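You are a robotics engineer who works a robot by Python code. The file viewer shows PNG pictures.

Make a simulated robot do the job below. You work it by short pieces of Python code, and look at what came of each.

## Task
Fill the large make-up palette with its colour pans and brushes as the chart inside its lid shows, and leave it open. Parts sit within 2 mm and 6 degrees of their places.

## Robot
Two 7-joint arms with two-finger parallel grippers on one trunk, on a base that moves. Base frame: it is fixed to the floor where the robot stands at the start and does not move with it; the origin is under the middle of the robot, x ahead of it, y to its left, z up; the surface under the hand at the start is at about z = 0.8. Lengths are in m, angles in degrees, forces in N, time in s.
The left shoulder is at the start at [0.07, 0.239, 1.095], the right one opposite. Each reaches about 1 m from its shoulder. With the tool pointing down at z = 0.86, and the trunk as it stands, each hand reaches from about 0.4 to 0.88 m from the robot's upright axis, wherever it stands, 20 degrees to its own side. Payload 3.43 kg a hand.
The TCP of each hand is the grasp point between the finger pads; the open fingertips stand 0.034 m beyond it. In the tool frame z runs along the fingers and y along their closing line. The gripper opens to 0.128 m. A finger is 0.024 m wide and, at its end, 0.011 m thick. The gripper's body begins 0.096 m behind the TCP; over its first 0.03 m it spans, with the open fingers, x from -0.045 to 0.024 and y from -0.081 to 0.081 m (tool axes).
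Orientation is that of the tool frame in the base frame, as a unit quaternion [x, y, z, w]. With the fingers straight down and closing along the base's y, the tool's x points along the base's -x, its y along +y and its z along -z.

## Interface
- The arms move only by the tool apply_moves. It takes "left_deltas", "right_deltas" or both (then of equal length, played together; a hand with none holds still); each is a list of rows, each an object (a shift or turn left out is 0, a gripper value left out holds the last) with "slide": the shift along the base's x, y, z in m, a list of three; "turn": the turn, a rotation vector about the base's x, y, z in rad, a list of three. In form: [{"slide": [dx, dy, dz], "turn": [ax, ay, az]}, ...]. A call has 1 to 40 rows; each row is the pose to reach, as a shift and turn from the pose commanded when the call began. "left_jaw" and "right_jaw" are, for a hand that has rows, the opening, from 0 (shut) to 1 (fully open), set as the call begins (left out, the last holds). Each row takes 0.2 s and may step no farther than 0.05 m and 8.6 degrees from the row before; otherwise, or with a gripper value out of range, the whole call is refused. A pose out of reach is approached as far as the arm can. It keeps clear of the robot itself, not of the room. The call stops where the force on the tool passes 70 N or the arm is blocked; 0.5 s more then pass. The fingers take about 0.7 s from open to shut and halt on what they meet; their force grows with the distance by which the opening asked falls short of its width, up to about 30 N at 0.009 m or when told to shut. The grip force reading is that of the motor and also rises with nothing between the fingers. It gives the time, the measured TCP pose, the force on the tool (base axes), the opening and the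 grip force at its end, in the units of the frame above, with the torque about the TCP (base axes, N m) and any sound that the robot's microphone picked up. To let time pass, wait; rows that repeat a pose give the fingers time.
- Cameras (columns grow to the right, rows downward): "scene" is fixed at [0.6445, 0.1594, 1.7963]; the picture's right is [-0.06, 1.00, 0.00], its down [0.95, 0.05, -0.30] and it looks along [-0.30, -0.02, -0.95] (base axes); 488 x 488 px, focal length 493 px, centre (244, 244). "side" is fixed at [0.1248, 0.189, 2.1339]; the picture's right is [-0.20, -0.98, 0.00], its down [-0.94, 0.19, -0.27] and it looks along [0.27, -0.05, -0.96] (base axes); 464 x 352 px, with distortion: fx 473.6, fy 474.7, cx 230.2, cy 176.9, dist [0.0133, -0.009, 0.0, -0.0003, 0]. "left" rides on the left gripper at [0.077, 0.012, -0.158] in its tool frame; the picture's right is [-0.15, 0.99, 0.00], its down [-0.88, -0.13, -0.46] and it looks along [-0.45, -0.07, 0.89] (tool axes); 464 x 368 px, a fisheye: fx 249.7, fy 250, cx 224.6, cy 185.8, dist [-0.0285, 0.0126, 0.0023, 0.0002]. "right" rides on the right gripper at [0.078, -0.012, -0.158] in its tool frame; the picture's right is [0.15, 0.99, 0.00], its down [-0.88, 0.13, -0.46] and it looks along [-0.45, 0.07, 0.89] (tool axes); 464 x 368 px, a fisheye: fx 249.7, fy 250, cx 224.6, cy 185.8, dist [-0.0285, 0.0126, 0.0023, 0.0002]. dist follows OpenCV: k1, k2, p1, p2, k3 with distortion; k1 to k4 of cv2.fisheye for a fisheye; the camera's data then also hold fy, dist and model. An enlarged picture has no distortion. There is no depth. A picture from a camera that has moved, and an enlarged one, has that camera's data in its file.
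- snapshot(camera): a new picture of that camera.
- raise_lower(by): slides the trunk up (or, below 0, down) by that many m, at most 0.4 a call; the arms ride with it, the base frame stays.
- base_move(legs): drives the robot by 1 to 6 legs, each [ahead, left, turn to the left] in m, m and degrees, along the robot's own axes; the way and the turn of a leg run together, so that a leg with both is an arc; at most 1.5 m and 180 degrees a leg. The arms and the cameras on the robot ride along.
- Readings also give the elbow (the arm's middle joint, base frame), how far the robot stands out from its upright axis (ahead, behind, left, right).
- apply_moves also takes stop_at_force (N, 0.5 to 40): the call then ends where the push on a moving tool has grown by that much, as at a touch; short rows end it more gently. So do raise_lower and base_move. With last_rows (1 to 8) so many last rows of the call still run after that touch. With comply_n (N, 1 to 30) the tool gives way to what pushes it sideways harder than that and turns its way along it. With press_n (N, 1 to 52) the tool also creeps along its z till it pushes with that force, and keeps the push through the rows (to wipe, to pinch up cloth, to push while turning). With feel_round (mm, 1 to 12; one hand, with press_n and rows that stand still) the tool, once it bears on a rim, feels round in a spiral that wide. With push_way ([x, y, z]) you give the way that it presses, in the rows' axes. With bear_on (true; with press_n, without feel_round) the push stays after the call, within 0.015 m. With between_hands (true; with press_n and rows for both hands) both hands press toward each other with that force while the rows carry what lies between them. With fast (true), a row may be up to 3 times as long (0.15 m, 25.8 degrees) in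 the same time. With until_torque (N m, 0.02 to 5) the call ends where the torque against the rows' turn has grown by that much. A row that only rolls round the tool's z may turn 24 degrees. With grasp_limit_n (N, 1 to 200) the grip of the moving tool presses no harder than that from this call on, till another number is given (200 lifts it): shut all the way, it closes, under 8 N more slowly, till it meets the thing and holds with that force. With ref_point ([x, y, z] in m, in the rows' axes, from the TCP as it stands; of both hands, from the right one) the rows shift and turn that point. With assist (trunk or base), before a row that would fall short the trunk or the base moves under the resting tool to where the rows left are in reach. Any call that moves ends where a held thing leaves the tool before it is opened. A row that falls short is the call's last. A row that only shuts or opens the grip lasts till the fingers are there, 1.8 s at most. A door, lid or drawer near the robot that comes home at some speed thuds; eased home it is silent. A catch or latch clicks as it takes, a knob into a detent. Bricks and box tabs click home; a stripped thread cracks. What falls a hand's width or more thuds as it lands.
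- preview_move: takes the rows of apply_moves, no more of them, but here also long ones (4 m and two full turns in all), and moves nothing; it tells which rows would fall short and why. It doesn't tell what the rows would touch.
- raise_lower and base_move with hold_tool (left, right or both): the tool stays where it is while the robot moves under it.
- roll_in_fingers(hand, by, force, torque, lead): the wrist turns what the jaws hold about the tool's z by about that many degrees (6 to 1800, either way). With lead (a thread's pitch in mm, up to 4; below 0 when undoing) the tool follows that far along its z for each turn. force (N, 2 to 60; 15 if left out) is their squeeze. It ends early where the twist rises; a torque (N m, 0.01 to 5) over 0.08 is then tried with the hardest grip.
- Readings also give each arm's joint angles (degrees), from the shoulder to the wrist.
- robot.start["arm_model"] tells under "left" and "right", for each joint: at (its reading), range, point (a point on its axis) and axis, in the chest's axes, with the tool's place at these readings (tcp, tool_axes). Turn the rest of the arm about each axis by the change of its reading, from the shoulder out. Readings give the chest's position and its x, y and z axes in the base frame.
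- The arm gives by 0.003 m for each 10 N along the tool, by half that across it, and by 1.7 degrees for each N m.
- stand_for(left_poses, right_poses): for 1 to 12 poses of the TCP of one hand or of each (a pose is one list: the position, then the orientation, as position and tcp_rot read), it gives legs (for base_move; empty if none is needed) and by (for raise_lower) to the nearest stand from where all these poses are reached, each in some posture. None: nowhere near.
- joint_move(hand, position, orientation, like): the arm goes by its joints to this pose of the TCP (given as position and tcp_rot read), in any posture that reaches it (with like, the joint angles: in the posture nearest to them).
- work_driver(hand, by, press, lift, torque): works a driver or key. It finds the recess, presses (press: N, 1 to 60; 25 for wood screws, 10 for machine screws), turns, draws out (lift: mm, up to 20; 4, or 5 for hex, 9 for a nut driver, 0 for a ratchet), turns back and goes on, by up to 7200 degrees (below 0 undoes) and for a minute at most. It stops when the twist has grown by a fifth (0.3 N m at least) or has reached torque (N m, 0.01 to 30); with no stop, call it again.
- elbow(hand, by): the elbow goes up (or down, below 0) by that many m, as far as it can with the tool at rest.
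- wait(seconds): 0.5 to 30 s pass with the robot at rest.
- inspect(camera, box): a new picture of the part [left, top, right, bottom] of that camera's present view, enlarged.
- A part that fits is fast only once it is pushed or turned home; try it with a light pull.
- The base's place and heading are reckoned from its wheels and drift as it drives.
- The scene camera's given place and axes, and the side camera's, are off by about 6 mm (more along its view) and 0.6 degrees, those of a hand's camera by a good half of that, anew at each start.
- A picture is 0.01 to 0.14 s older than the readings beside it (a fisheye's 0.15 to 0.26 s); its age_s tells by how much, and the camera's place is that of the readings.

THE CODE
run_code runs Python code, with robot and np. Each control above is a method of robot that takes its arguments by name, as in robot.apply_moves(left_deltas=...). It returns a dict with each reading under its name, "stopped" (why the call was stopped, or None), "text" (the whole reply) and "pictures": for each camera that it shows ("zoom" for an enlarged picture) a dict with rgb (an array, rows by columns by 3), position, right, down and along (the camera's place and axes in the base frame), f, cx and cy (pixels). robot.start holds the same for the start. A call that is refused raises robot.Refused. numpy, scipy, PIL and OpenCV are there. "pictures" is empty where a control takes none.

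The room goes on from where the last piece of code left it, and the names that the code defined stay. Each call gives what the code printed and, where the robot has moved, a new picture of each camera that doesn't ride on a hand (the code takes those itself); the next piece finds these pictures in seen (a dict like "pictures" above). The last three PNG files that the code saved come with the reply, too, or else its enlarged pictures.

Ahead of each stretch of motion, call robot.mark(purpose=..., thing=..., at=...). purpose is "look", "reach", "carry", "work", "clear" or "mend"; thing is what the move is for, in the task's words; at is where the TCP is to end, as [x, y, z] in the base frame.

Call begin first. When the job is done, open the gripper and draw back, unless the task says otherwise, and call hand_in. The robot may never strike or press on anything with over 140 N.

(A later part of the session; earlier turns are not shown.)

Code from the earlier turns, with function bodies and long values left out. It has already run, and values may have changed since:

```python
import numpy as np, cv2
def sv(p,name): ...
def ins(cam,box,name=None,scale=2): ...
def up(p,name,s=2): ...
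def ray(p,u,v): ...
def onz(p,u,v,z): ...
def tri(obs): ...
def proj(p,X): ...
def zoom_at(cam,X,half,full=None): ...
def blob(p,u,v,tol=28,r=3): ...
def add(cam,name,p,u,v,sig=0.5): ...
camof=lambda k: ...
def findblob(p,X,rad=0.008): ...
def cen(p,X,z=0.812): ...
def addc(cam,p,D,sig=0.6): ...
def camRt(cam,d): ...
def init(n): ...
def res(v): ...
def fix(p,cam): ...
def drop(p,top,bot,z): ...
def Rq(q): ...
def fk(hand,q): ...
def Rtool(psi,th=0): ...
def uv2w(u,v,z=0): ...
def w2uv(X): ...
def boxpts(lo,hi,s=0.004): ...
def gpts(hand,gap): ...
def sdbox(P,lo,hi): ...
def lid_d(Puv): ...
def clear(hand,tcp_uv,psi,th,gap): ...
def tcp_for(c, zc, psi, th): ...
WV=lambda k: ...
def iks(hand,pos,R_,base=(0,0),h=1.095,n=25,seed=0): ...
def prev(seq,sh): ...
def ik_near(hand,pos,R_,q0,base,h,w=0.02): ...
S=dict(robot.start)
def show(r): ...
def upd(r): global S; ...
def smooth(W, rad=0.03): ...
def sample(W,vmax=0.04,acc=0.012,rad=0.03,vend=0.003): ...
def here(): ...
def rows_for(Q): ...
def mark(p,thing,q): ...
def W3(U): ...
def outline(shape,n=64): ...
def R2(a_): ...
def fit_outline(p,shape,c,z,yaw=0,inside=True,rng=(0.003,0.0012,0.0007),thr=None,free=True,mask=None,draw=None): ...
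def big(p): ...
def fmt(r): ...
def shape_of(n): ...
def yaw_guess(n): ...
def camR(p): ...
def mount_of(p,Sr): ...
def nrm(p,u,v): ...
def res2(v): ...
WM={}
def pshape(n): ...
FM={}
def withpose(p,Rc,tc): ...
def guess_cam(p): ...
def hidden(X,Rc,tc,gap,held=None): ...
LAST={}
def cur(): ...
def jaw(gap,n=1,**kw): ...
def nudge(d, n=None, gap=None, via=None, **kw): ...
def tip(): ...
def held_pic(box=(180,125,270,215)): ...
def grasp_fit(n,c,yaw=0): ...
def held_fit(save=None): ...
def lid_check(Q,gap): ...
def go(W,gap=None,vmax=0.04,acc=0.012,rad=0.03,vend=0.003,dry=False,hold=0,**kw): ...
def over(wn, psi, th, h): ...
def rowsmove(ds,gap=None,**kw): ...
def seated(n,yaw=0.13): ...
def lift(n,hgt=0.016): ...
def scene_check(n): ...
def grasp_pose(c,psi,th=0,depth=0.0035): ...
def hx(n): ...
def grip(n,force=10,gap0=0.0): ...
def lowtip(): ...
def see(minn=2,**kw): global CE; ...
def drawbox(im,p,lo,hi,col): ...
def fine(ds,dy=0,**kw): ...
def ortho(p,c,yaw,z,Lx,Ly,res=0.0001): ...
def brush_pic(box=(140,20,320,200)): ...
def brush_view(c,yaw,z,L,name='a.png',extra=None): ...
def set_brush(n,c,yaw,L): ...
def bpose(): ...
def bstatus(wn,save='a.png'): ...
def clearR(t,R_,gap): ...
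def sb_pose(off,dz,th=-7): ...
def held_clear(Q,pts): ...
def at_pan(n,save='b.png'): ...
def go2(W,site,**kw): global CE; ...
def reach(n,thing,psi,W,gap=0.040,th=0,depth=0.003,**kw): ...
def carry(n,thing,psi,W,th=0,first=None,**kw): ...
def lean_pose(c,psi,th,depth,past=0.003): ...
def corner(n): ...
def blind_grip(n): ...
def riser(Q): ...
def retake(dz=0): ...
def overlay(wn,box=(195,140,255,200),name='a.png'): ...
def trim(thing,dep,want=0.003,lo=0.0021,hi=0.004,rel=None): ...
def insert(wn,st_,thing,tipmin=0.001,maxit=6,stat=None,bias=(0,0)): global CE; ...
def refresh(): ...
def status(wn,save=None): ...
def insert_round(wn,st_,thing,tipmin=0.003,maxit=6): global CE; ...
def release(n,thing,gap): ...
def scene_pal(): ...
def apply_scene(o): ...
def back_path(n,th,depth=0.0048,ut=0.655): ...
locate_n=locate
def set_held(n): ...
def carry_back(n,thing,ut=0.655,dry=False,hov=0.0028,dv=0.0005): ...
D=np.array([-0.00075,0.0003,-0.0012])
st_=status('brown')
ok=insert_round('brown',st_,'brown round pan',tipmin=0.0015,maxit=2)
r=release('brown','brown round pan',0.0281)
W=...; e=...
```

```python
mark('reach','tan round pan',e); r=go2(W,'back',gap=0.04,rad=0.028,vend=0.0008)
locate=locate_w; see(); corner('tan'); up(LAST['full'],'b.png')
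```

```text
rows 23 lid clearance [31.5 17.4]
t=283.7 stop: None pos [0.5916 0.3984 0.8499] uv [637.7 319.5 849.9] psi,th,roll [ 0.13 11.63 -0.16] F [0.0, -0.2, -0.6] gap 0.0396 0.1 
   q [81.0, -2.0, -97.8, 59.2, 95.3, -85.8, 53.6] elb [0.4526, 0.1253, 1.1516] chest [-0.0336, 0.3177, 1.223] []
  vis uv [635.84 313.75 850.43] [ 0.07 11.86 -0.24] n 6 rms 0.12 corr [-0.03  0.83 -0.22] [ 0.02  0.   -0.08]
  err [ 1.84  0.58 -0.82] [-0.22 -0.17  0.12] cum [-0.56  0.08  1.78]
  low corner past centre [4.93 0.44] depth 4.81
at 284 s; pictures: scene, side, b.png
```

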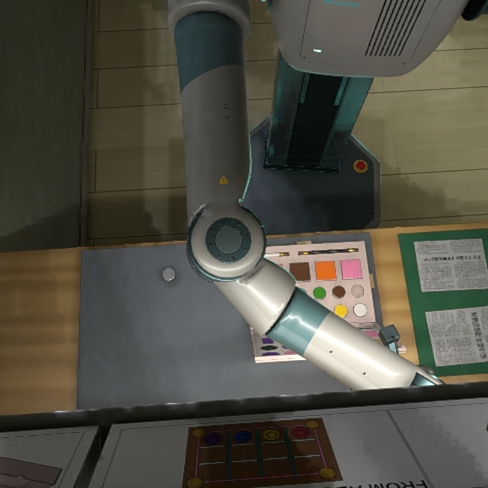

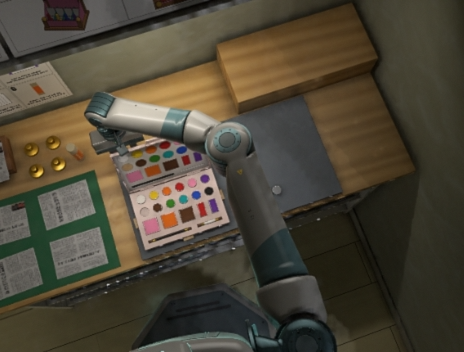

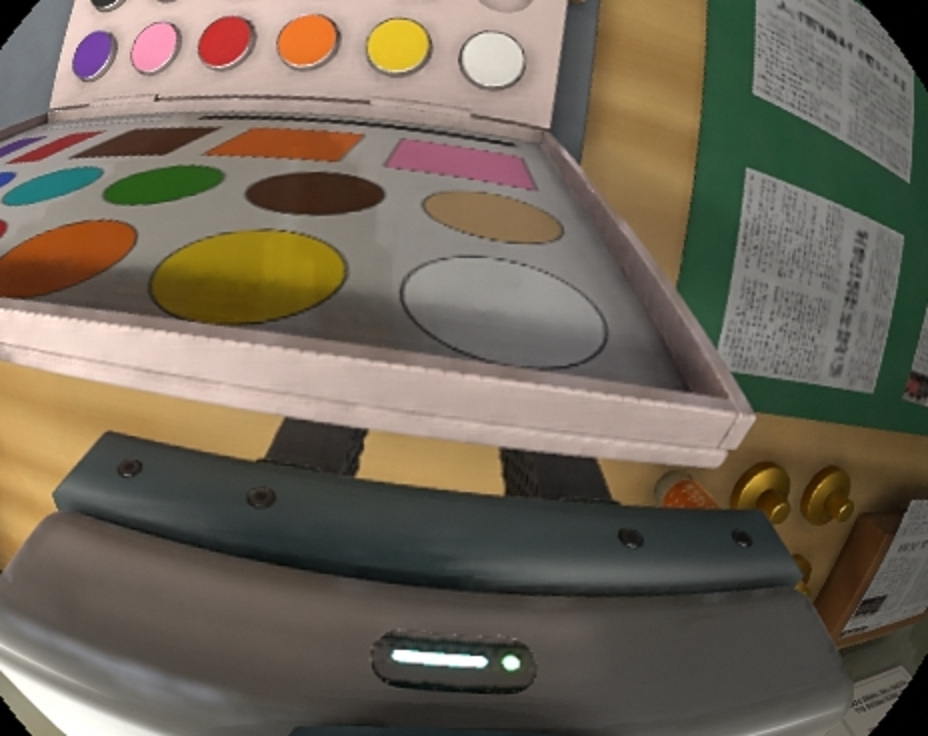

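```python
blind_grip('tan'); locate=locate_n
if 0.024<S['right_finger_gap']<0.0262:
    t=carry_back('tan','tan round pan',ut=0.655,dry=True)
    if t.startswith('every row'):
        carry_back('tan','tan round pan',ut=0.655)
        see(held=hx('tan'),skip=('w_tan',)); print(retake()); st_=status('tan','a.png'); print(lowtip()); overlay('tan',name='b.png')
```

```text
t=285.2 stop: None pos [0.5908 0.3976 0.8495] uv [636.8 318.8 849.5] psi,th,roll [-0.12 12.11 -0.39] F [0.2, 1.0, 0.2] gap 0.025 8.9 
   q [80.8, -2.4, -97.8, 58.4, 95.4, -86.2, 53.2] elb [0.4513, 0.1282, 1.154] chest [-0.0336, 0.3176, 1.223] []
  vis uv [636.2  313.47 849.99] [ 0.03 12.13 -0.31] n 6 rms 0.12 corr [ 0.95 -0.8   1.21] [ 0.   -0.   -0.07]
  err [ 0.37 -0.28 -0.44] [-0.1   0.26 -0.02] cum [-0.19 -0.2   1.34]
  low corner past centre [5.13 0.11] depth 5.27
{'n': 'tan', 'T': array([-0.0059, -0.    ,  0.0299]), 'dyaw': 0.0, 'th': np.float64(12.130636368974335)}
[[ 0.6454  0.3135  0.893   0.     12.1306]
 [ 0.655   0.04    0.893   0.     12.1306]
 [ 0.58    0.003   0.897   0.     13.    ]
 [ 0.485   0.02    0.897   0.     12.1306]
 [ 0.4793  0.3175  0.892   0.     12.1306]
 [ 0.4793  0.3175  0.864   0.     12.1306]]
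  rows 24 lid clearance [33.6 19.2]
every row is in reach 49
  rows 25 lid clearance [36.  19.4]
t=290.5 stop: None pos [0.4375 0.3821 0.8626] uv [482.8 323.  862.6] psi,th,roll [ 0.04 11.97 -0.03] F [0.3, -0.2, 0.1] gap 0.0249 8.0 
   q [81.3, 7.7, -98.5, 97.1, 91.9, -83.1, 81.9] elb [0.4562, 0.0528, 1.1515] chest [-0.0347, 0.3198, 1.2212] []
  vis uv [480.04 315.86 863.47] [ 0.09 12.06 -0.13] n 12 rms 0.19 corr [-0.12 -0.45 -0.2 ] [ 0.02 -0.03  0.02]
  err [ 0.76 -1.65 -0.53] [-0.12 -0.09  0.12] cum [-1.54 -1.45  2.17]
(array([-0.001 ,  0.0013]), 0, np.float64(0.002272521216416079))
  vis uv [480.04 315.86 863.47] [ 0.09 12.05 -0.13] n 12 rms 0.19 corr [-0.1  -0.34 -0.15] [ 0.02 -0.03  0.02]
  err [0. 0. 0.] [ 0. -0. -0.] cum [-1.54 -1.44  2.17]
  held c=[479.75 315.64] yaw=0.09 grow=0.00 n=59 rms=0.03 shift in hand [0. 0.] bottom over tray 2.27
  >> to well [-1.02  1.34] yaw 0.00 bottom 2.27
0.00501197402058251
at 290 s; pictures: scene, side, a.png, b.png
```

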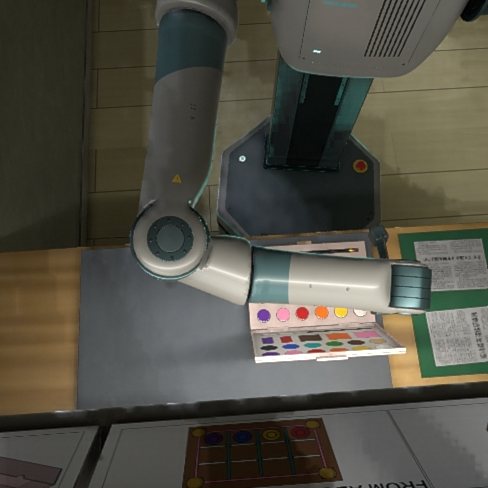

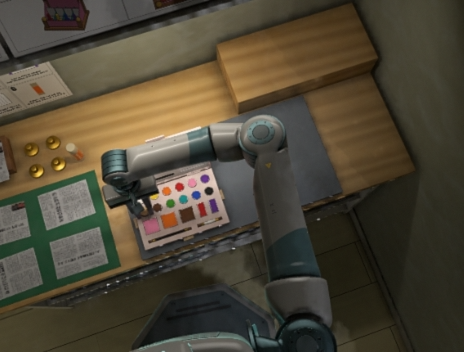

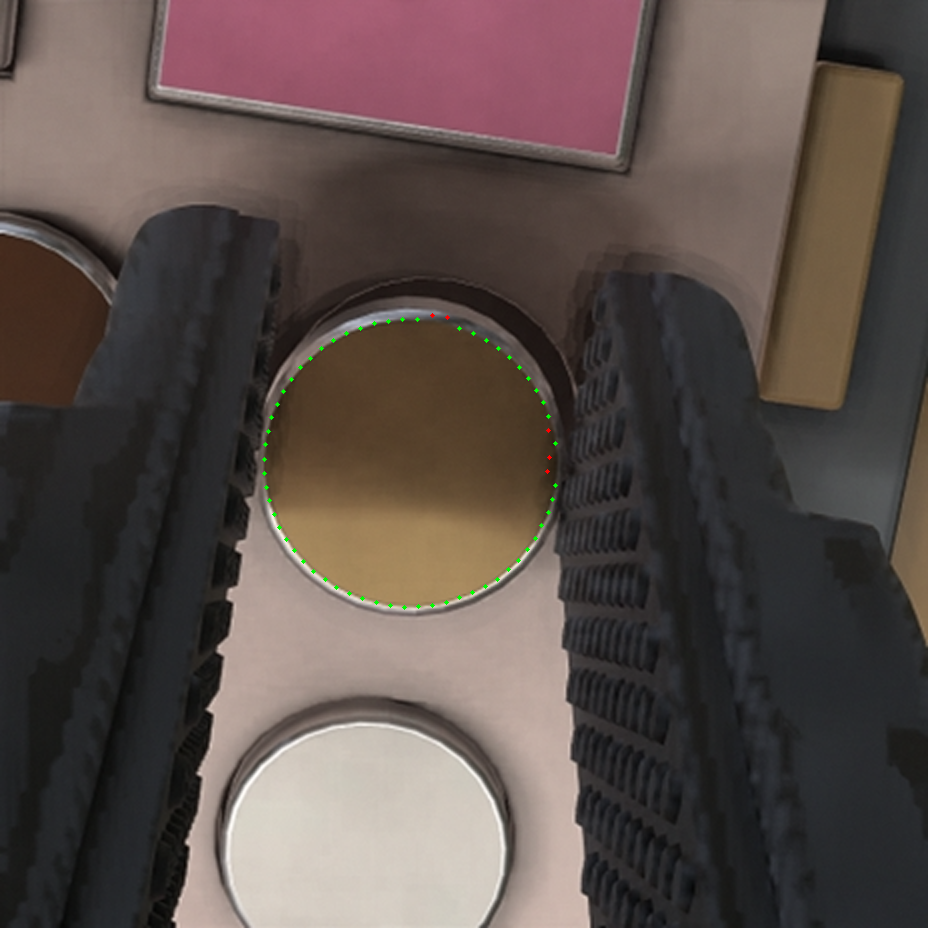

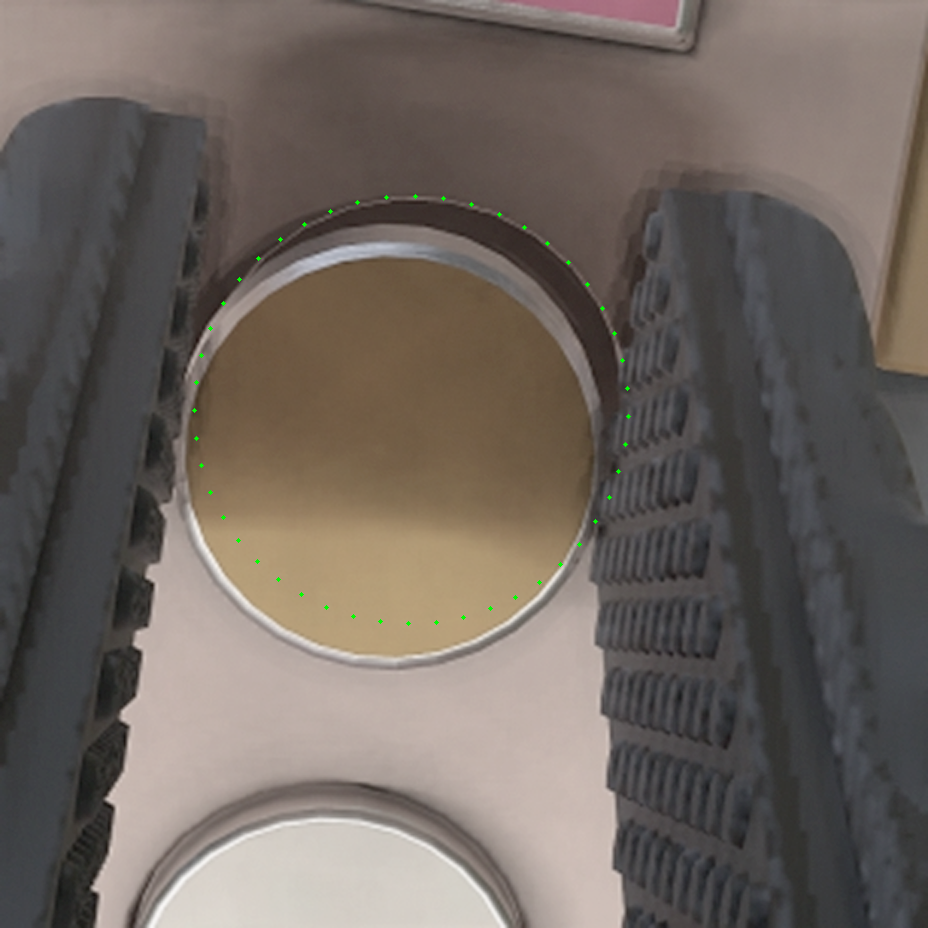

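```python
D=np.array([-0.0009,0.001,-0.001]); mark('carry','tan round pan',here()[:3]+D); fine([D*0.6,D,D]); st_=status('tan')
ok=insert_round('tan',st_,'tan round pan',tipmin=0.0006,maxit=2); print(ok); held_fit('a.png')
```

```text
move [-0.9  1.  -1. ]  F [-0.1, 0.2, -0.1] gap 0.0249
  vis uv [480.17 317.32 861.8 ] [ 0.09 12.06 -0.11] n 12 rms 0.19 corr [ 1.3  -0.14 -0.39] [ 0.02 -0.04 -0.06]
  err [ 1.04  0.46 -0.67] [ 0.02  0.01 -0.  ] cum [-0.5  -0.98  1.5 ]
  held c=[479.88 317.11] yaw=0.09 grow=0.01 n=59 rms=0.03 shift in hand [-0.  0.] bottom over tray 0.60
  >> to well [-1.15 -0.13] yaw 0.00 bottom 0.60
  move [-0.7  -0.43  0.  ]  F [-0.1, 0.2, -0.8] gap 0.0249
  vis uv [479.13 317.6  861.56] [ 0.11 11.98 -0.06] n 12 rms 0.19 corr [-1.79  0.66 -0.59] [-0.   -0.03 -0.02]
  err [-0.34  0.71 -0.24] [ 0.06 -0.07  0.01] cum [-0.84 -0.27  1.27]
  held c=[478.89 317.42] yaw=0.10 grow=0.00 n=60 rms=0.03 shift in hand [0. 0.] bottom over tray 0.37
  >> to well [-0.15 -0.44] yaw 0.00 bottom 0.37
  move [-0.12 -0.32  0.  ]  F [0.3, -1.1, 0.0] gap 0.0249
  vis uv [479.13 317.25 861.69] [ 0.11 12.06 -0.09] n 12 rms 0.18 corr [1.3  0.86 0.15] [ 0.04 -0.04 -0.03]
  err [ 0.12 -0.03  0.13] [-0.04  0.07  0.  ] cum [-0.72 -0.3   1.4 ]
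  held c=[478.85 317.06] yaw=0.09 grow=0.00 n=60 rms=0.03 shift in hand [0.   0.01] bottom over tray 0.50
  >> to well [-0.11 -0.08] yaw 0.00 bottom 0.50
False
  held c=[478.85 317.06] yaw=0.11 grow=0.01 n=61 rms=0.03 shift in hand [0.   0.01] bottom over tray 0.50
at 293 s; pictures: scene, side, a.png
```

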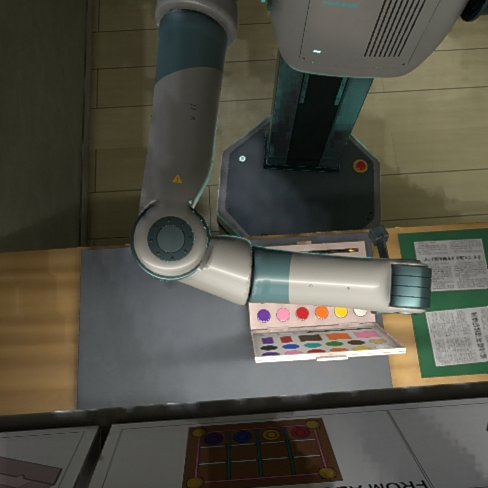

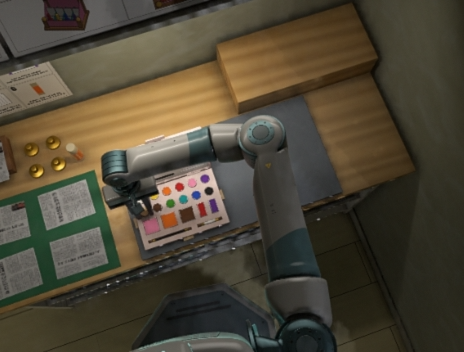

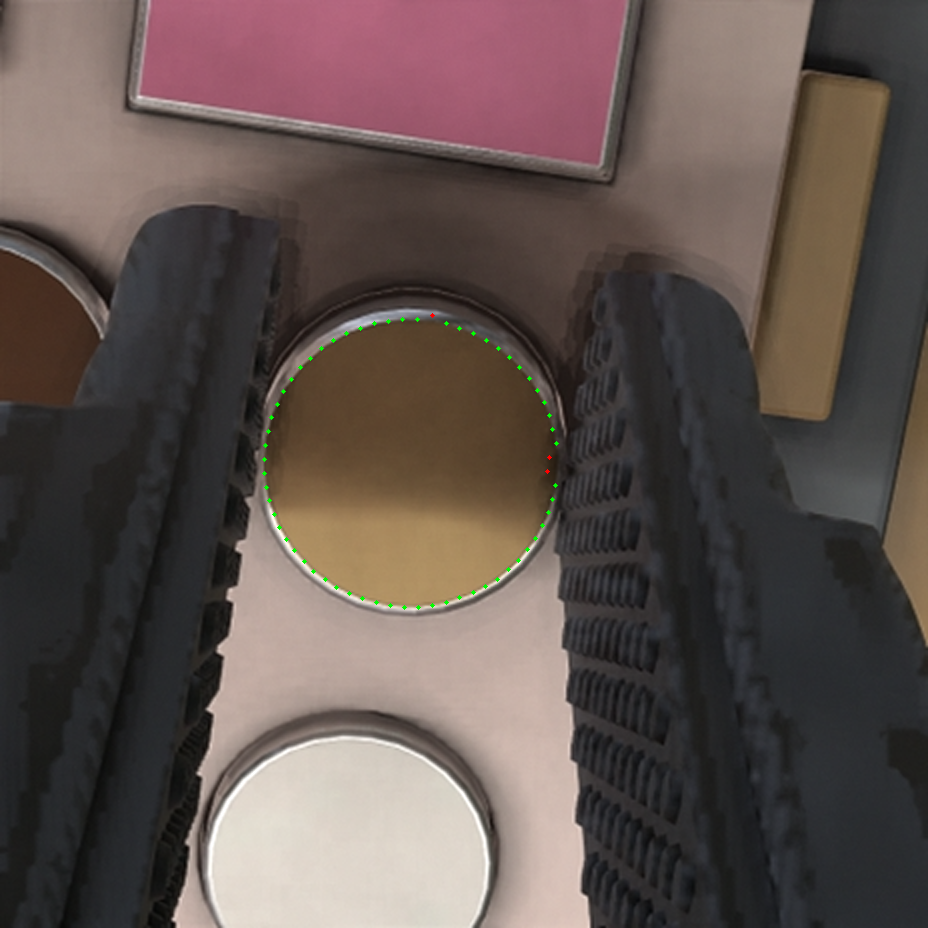

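```python
L=np.array([-0.00008,-0.00008]); ds=[np.r_[L,-0.001],np.r_[L,-0.002],np.r_[L,-0.0031]]
mark('carry','tan round pan',here()[:3]+ds[-1]); r=fine(ds,stop_at_force=3); st_=status('tan','a.png'); print(lowtip())
```

```text
move [-0.08 -0.08 -3.1 ]  F [0.0, -0.3, -0.2] gap 0.0249
  vis uv [479.08 317.12 859.54] [ 0.08 12.03 -0.08] n 12 rms 0.20 corr [ 1.07 -0.41  0.74] [ 0.02 -0.04 -0.07]
  err [ 0.03 -0.05  0.95] [ 0.01 -0.02 -0.03] cum [-0.69 -0.35  2.35]
  held c=[478.81 316.93] yaw=0.07 grow=0.01 n=61 rms=0.03 shift in hand [0.   0.01] bottom over tray -1.65
  >> to well [-0.07  0.05] yaw 0.00 bottom -1.65
0.0010885962188946774
at 294 s; pictures: scene, side, a.png
```

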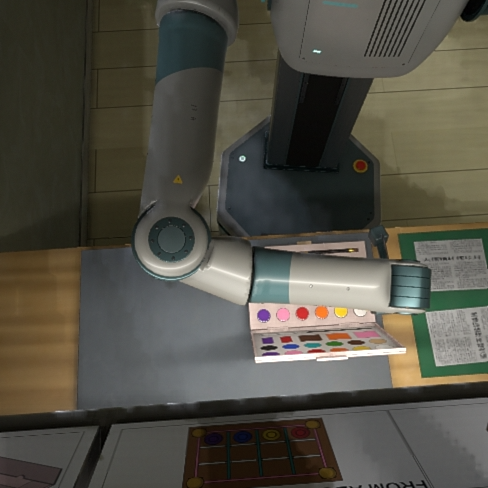

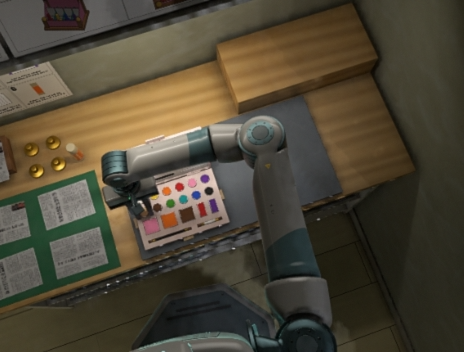

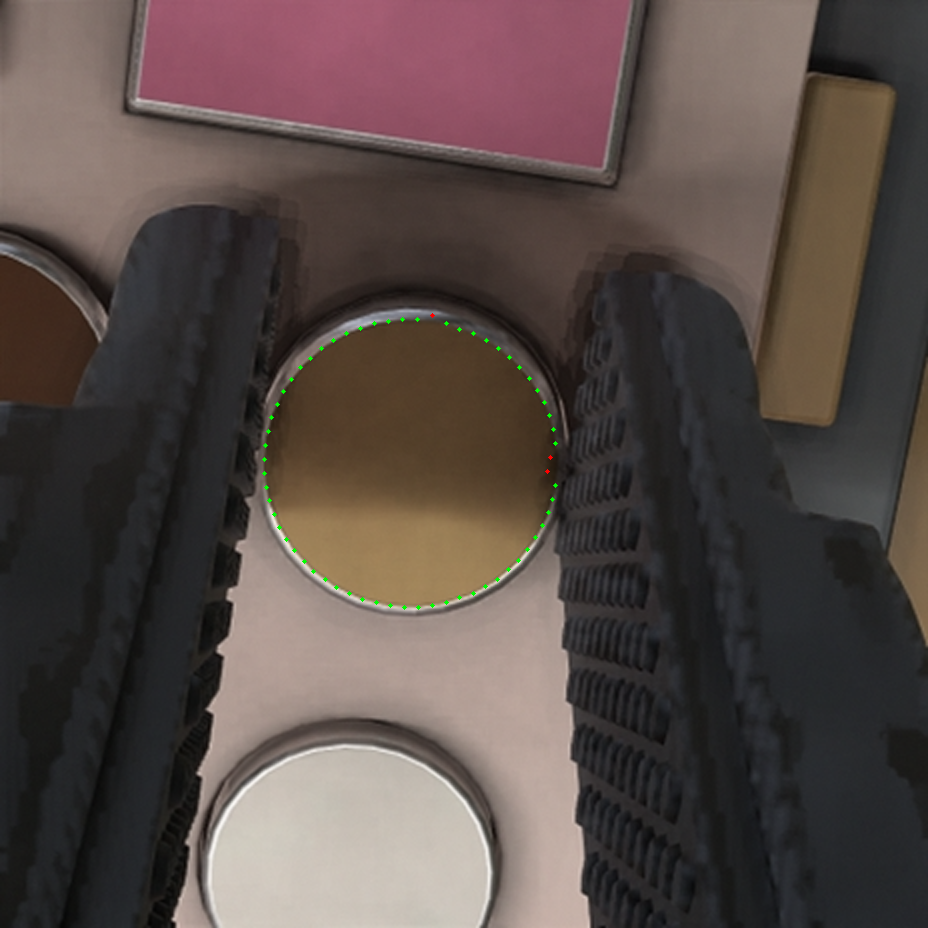

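```python
r=release('tan','tan round pan',0.0280)
if r['n']>50 and abs(r['grow'])<0.00013:
    lift('tan round pan')
    h=here(); W=[[h[0]-0.006,h[1]-0.006,0.91,0,h[4]-2],[0.42,0.2,0.97,0,3],[0.42,0.0,0.99,0,0]]
    Q,t=go(W,gap=0.128,rad=0.05,vend=0.002,dry=True); print(t)
```

```text
t=294.4 stop: None pos [0.4358 0.3812 0.8585] uv [481.  322.4 858.5] psi,th,roll [ 0.04 12.09 -0.03] F [0.4, 0.2, -0.8] gap 0.028 0.0 
   q [80.9, 7.5, -98.7, 97.0, 91.6, -83.0, 81.9] elb [0.4557, 0.0537, 1.148] chest [-0.0346, 0.3197, 1.2211] []
  vis uv [479.05 317.69 858.6 ] [ 0.07 12.09 -0.15] n 12 rms 0.20 corr [ 0.65  0.37 -0.22] [ 0.02 -0.05 -0.07]
  err [-0.03  0.57 -0.94] [-0.07  0.05  0.  ] cum [-0.72  0.22  1.41]
  refreshed s_white [-0.09 -0.34]
  refreshed s_green [ 0.04 -0.46]
  seated tan c=[478.75 317.48] yaw=0.14 grow=-0.03 n=63 rms=0.03 off [0.01 0.5 ]
t=295.6 stop: None pos [0.4356 0.3804 0.874 ] uv [480.7 321.6 874. ] psi,th,roll [ 0.04 11.97 -0.03] F [-0.9, 0.8, -0.3] gap 0.028 0.1 
   q [82.0, 7.8, -97.7, 97.9, 92.7, -83.9, 82.5] elb [0.4547, 0.0515, 1.1572] chest [-0.0347, 0.3197, 1.2211] []
  rows 14 lid clearance [61.6 53.2]
every row is in reach
at 296 s; pictures: scene, side, a.png
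```

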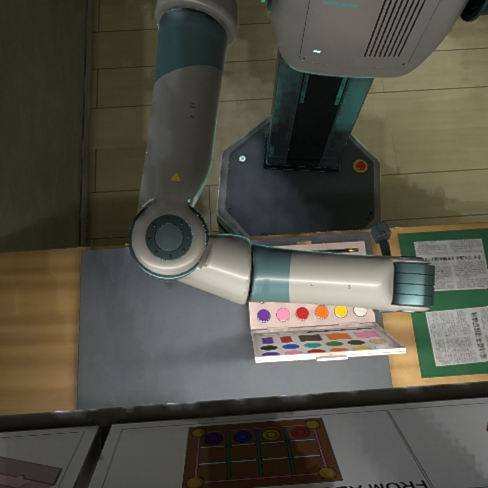

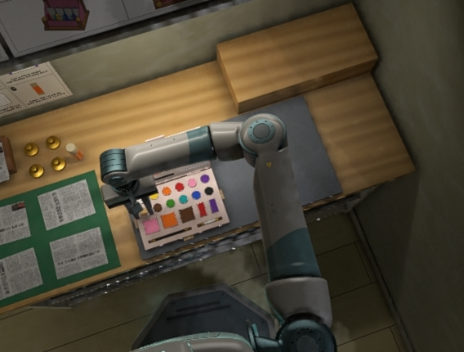

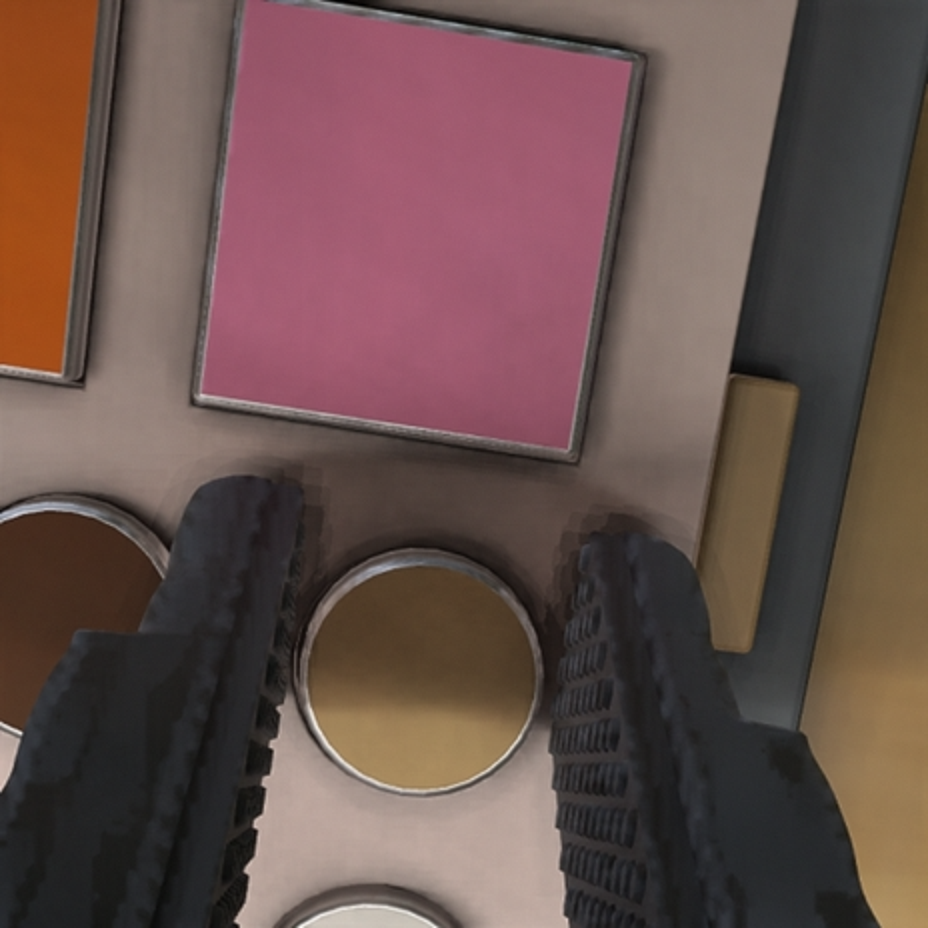

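```python
mark('clear','make-up palette',W[-1]); r=go(W,gap=0.128,rad=0.05,vend=0.002)
ins('scene',[235,225,415,385],'a.png'); ins('side',[100,120,245,265],'b.png')
p=robot.snapshot(camera='right')['pictures']['right']; up(p,'c.png')
```

```text
rows 14 lid clearance [61.6 53.2]
t=298.8 stop: None pos [0.4187 0.0575 0.9897] uv [422.6   3.5 989.7] psi,th,roll [ 0.11 -0.12  0.11] F [0.8, -0.2, 0.1] gap 0.128 0.1 
   q [94.6, 56.2, -94.2, 131.4, 91.4, -87.8, 67.8] elb [0.2949, -0.2629, 1.2393] chest [-0.0353, 0.3168, 1.219] []
at 299 s; pictures: scene, side, a.png, b.png, c.png
```

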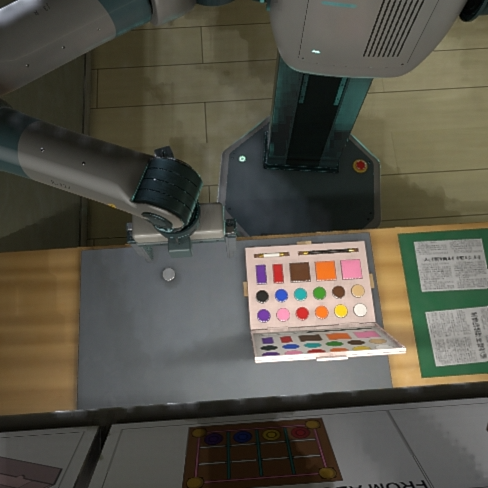

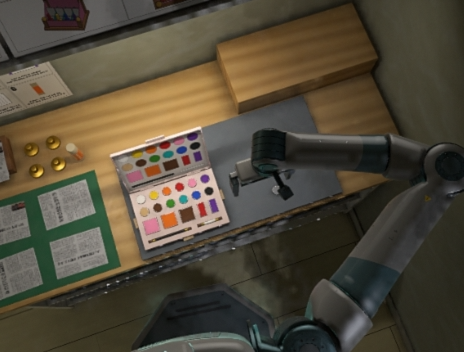

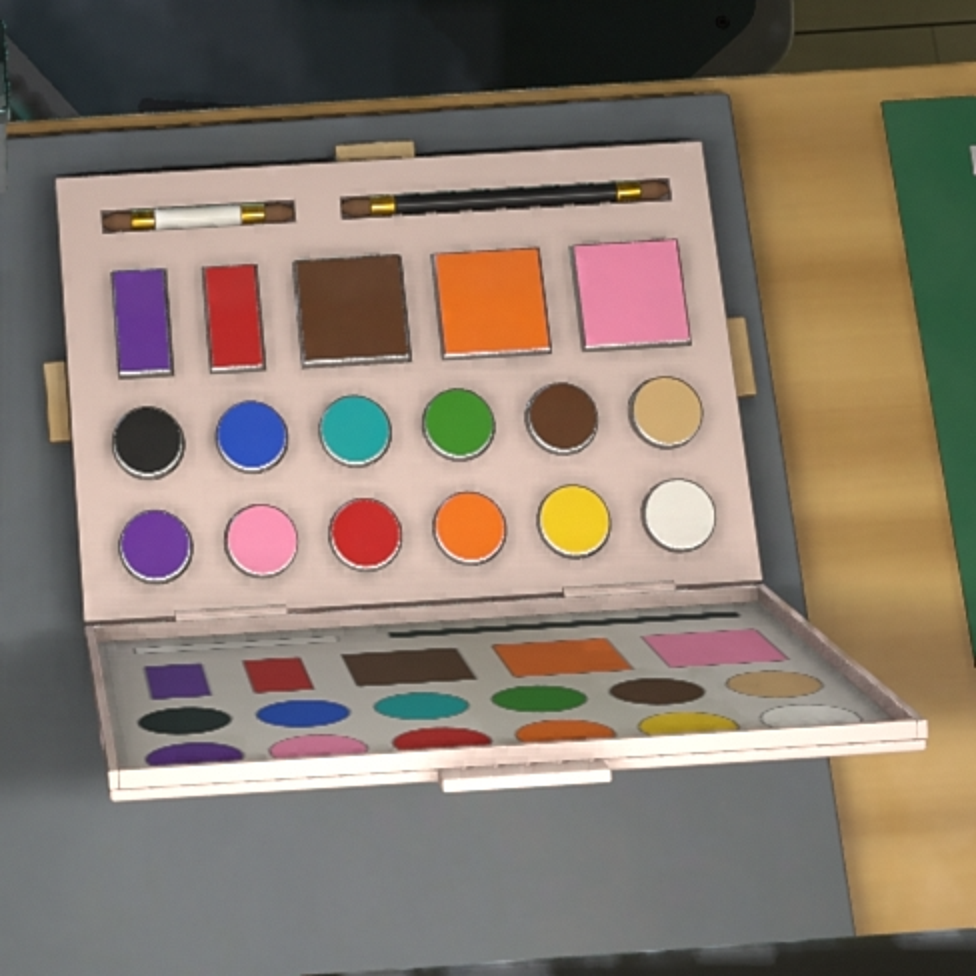

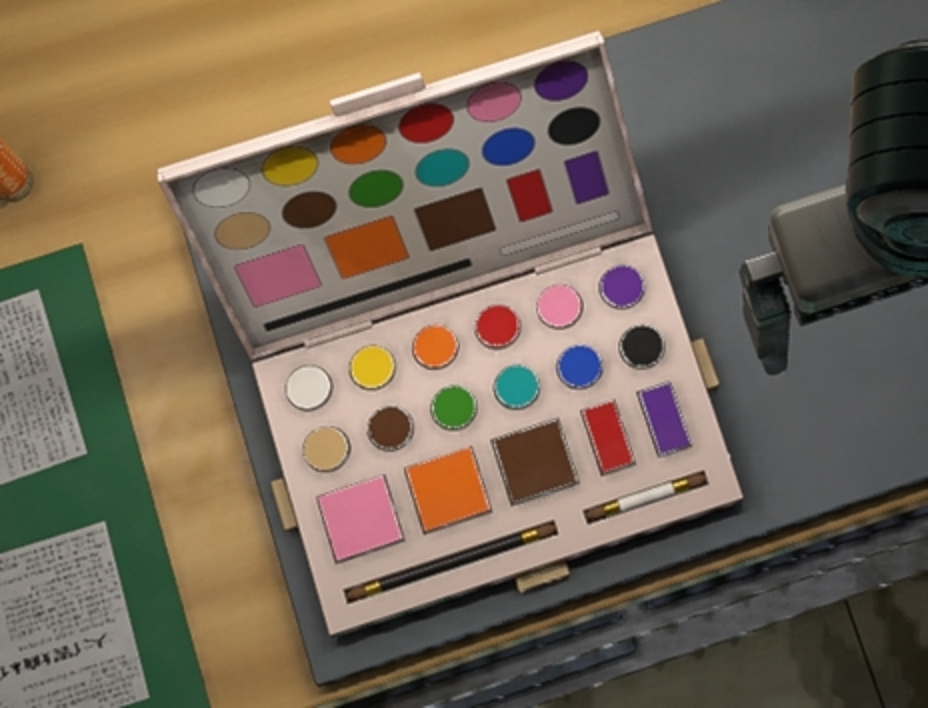

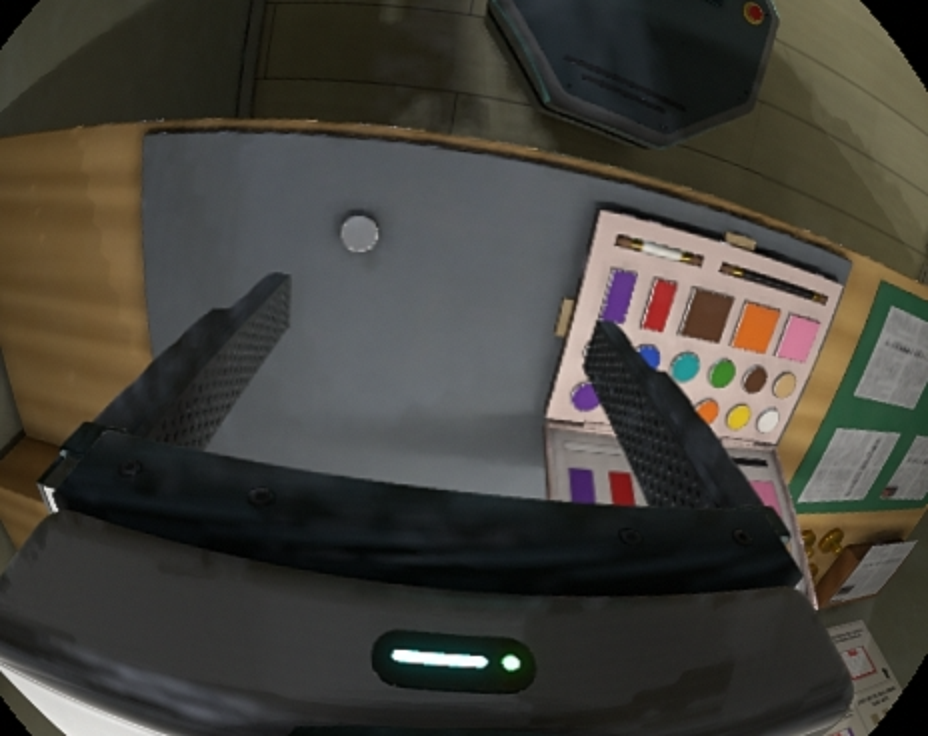

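```python
A=[];B=[];N=[]
for n,f in FM.items():
    if not n.startswith('s_') or n[2:] not in WM: continue
    p=fix(zoom_at('scene',W3(np.r_[f['c'],f['z']])[0],41),'scene'); r=fit_outline(p,f['shape'],f['c'],f['z'],f['yaw'])
    if r is None: print(n,'no fit'); continue
    A.append(r['c']);B.append(WM[n[2:]]);N.append((n,r))
A=np.array(A);B=np.array(B); a=A-A.mean(0); b=B-B.mean(0); an=np.arctan2((b[:,0]*a[:,1]-b[:,1]*a[:,0]).sum(),(a*b).sum())
res=a-b@R2(np.degrees(an)).T; print('shift',((A.mean(0)-B.mean(0))*1000).round(2),'turn %.2f'%np.degrees(an))
for (n,r),e_ in zip(N,res): print('%-10s scene off'%n,(e_*1000).round(2),'yaw %.2f grow %.2f n %d'%(r['yaw'],r['grow']*1000,r['n']),' hand-cam off',((FM[n]['c']-WM[n[2:]])*1000).round(2))
scene_check('grey')
ins('scene',[243,243,325,325],'a.png'); ins('scene',[298,240,380,322],'b.png'); ins('right',[285,95,425,235],'c.png')
```

```text
shift [-0.1   0.02] turn -0.13
s_blue     scene off [ 0.01 -0.22] yaw -0.06 grow -0.07 n 59  hand-cam off [-0.2  -0.38]
s_brownS   scene off [-0.49  0.24] yaw -0.20 grow 0.30 n 46  hand-cam off [-0.36 -0.23]
s_pinkS    scene off [-0.01 -0.05] yaw -0.10 grow 0.12 n 63  hand-cam off [-0.04 -0.11]
s_orangeS  scene off [ 0.17 -0.15] yaw -0.09 grow 0.13 n 64  hand-cam off [ 0.09 -0.19]
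s_teal     scene off [ 0.07 -0.27] yaw -0.05 grow 0.04 n 55  hand-cam off [-0.08 -0.37]
s_black    scene off [-0.15 -0.21] yaw 0.04 grow -0.11 n 63  hand-cam off [-0.41 -0.39]
s_pink     scene off [0.09 0.45] yaw 0.01 grow 0.10 n 50  hand-cam off [-0.1   0.25]
s_purpleR  scene off [-0.1 -0.2] yaw -0.24 grow -0.04 n 50  hand-cam off [-0.37 -0.36]
s_redR     scene off [ 0.29 -0.1 ] yaw -0.33 grow -0.07 n 61  hand-cam off [ 0.04 -0.16]
s_purple   scene off [-0.1  -0.13] yaw 0.01 grow -0.11 n 62  hand-cam off [-0.35 -0.28]
s_red      scene off [ 0.32 -0.07] yaw -0.06 grow -0.14 n 64  hand-cam off [ 0.06 -0.15]
s_orange   scene off [-0.06 -0.14] yaw 0.01 grow 0.02 n 57  hand-cam off [-0.19 -0.31]
s_yellow   scene off [-0.22 -0.02] yaw -0.11 grow -0.00 n 52  hand-cam off [-0.15 -0.25]
s_white    scene off [0.2  0.26] yaw -0.02 grow 0.34 n 62  hand-cam off [-0.04  0.19]
s_green    scene off [-0.13 -0.07] yaw -0.01 grow 0.02 n 62  hand-cam off [-0.13 -0.2 ]
s_brown    scene off [0.09 0.05] yaw -0.01 grow -0.08 n 53  hand-cam off [0.01 0.5 ]
s_tan      scene off [0.02 0.64] yaw 0.00 grow 0.12 n 56  hand-cam off [0.01 0.5 ]
  scene grey (array([ 0.17, -0.26]), 48)
at 299 s; pictures: a.png, b.png, c.png
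```

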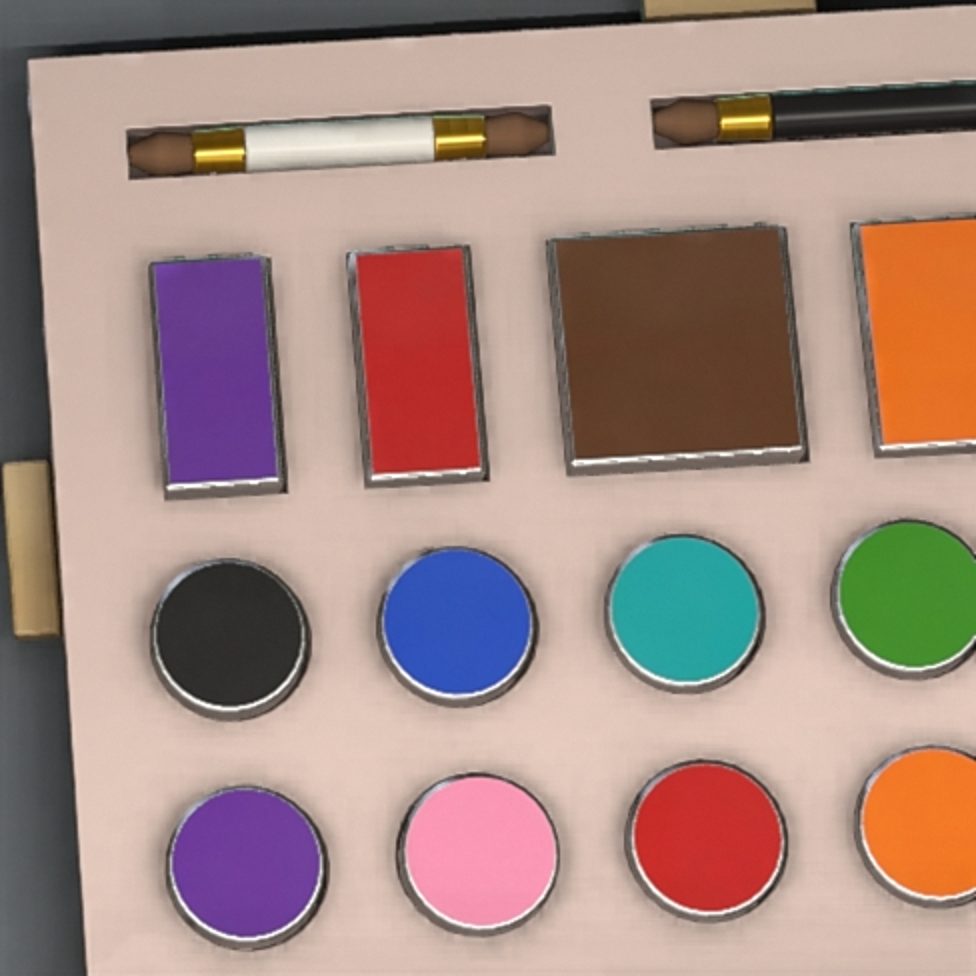

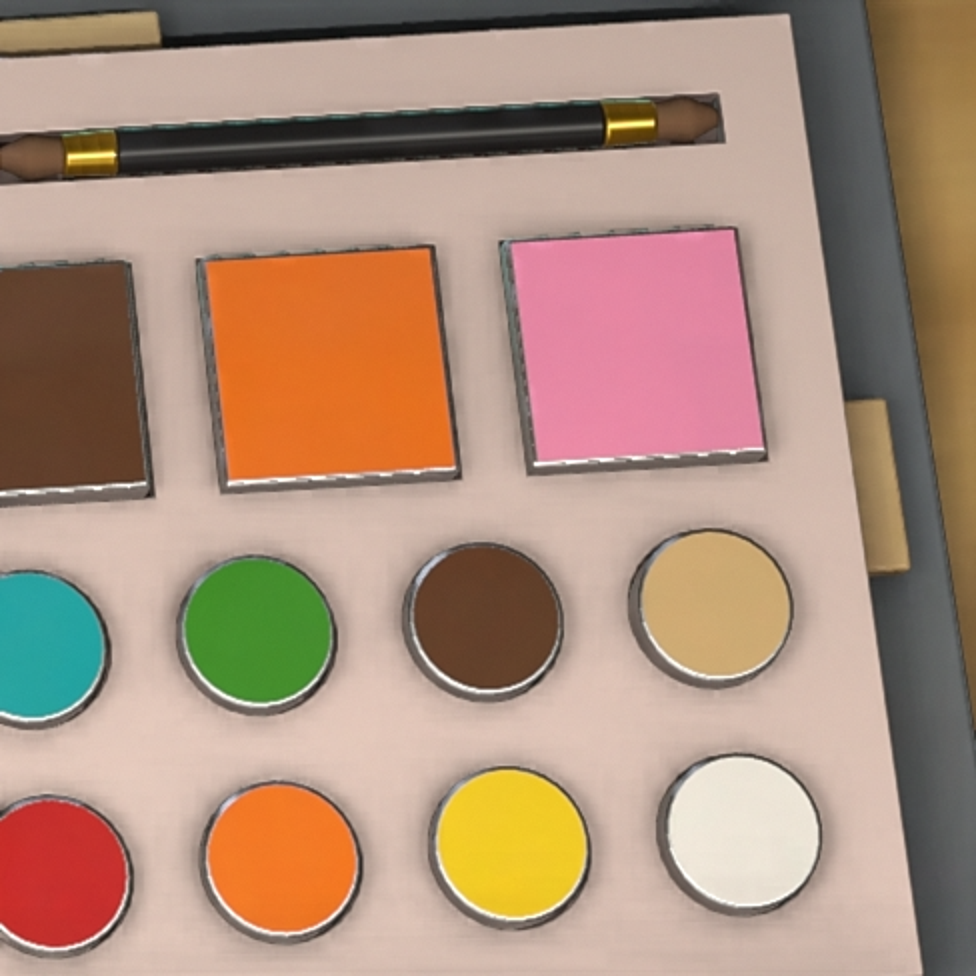

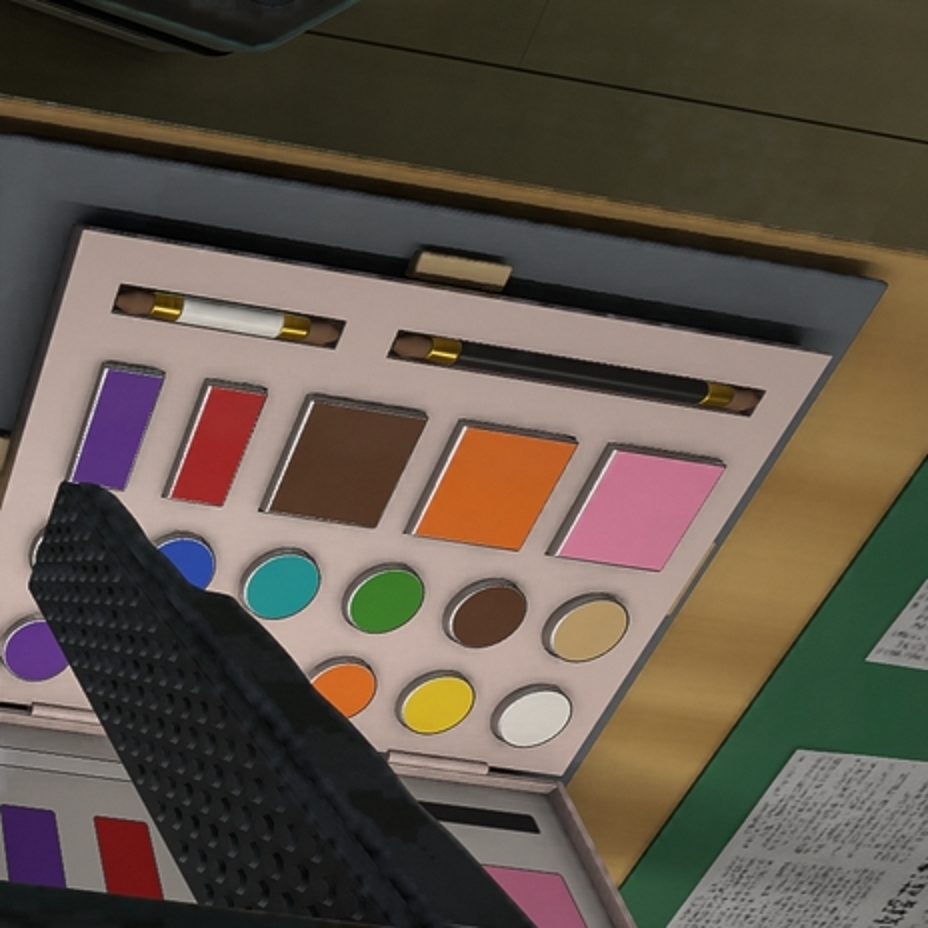

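Request:
hand_in()

```text
Handed in.
```

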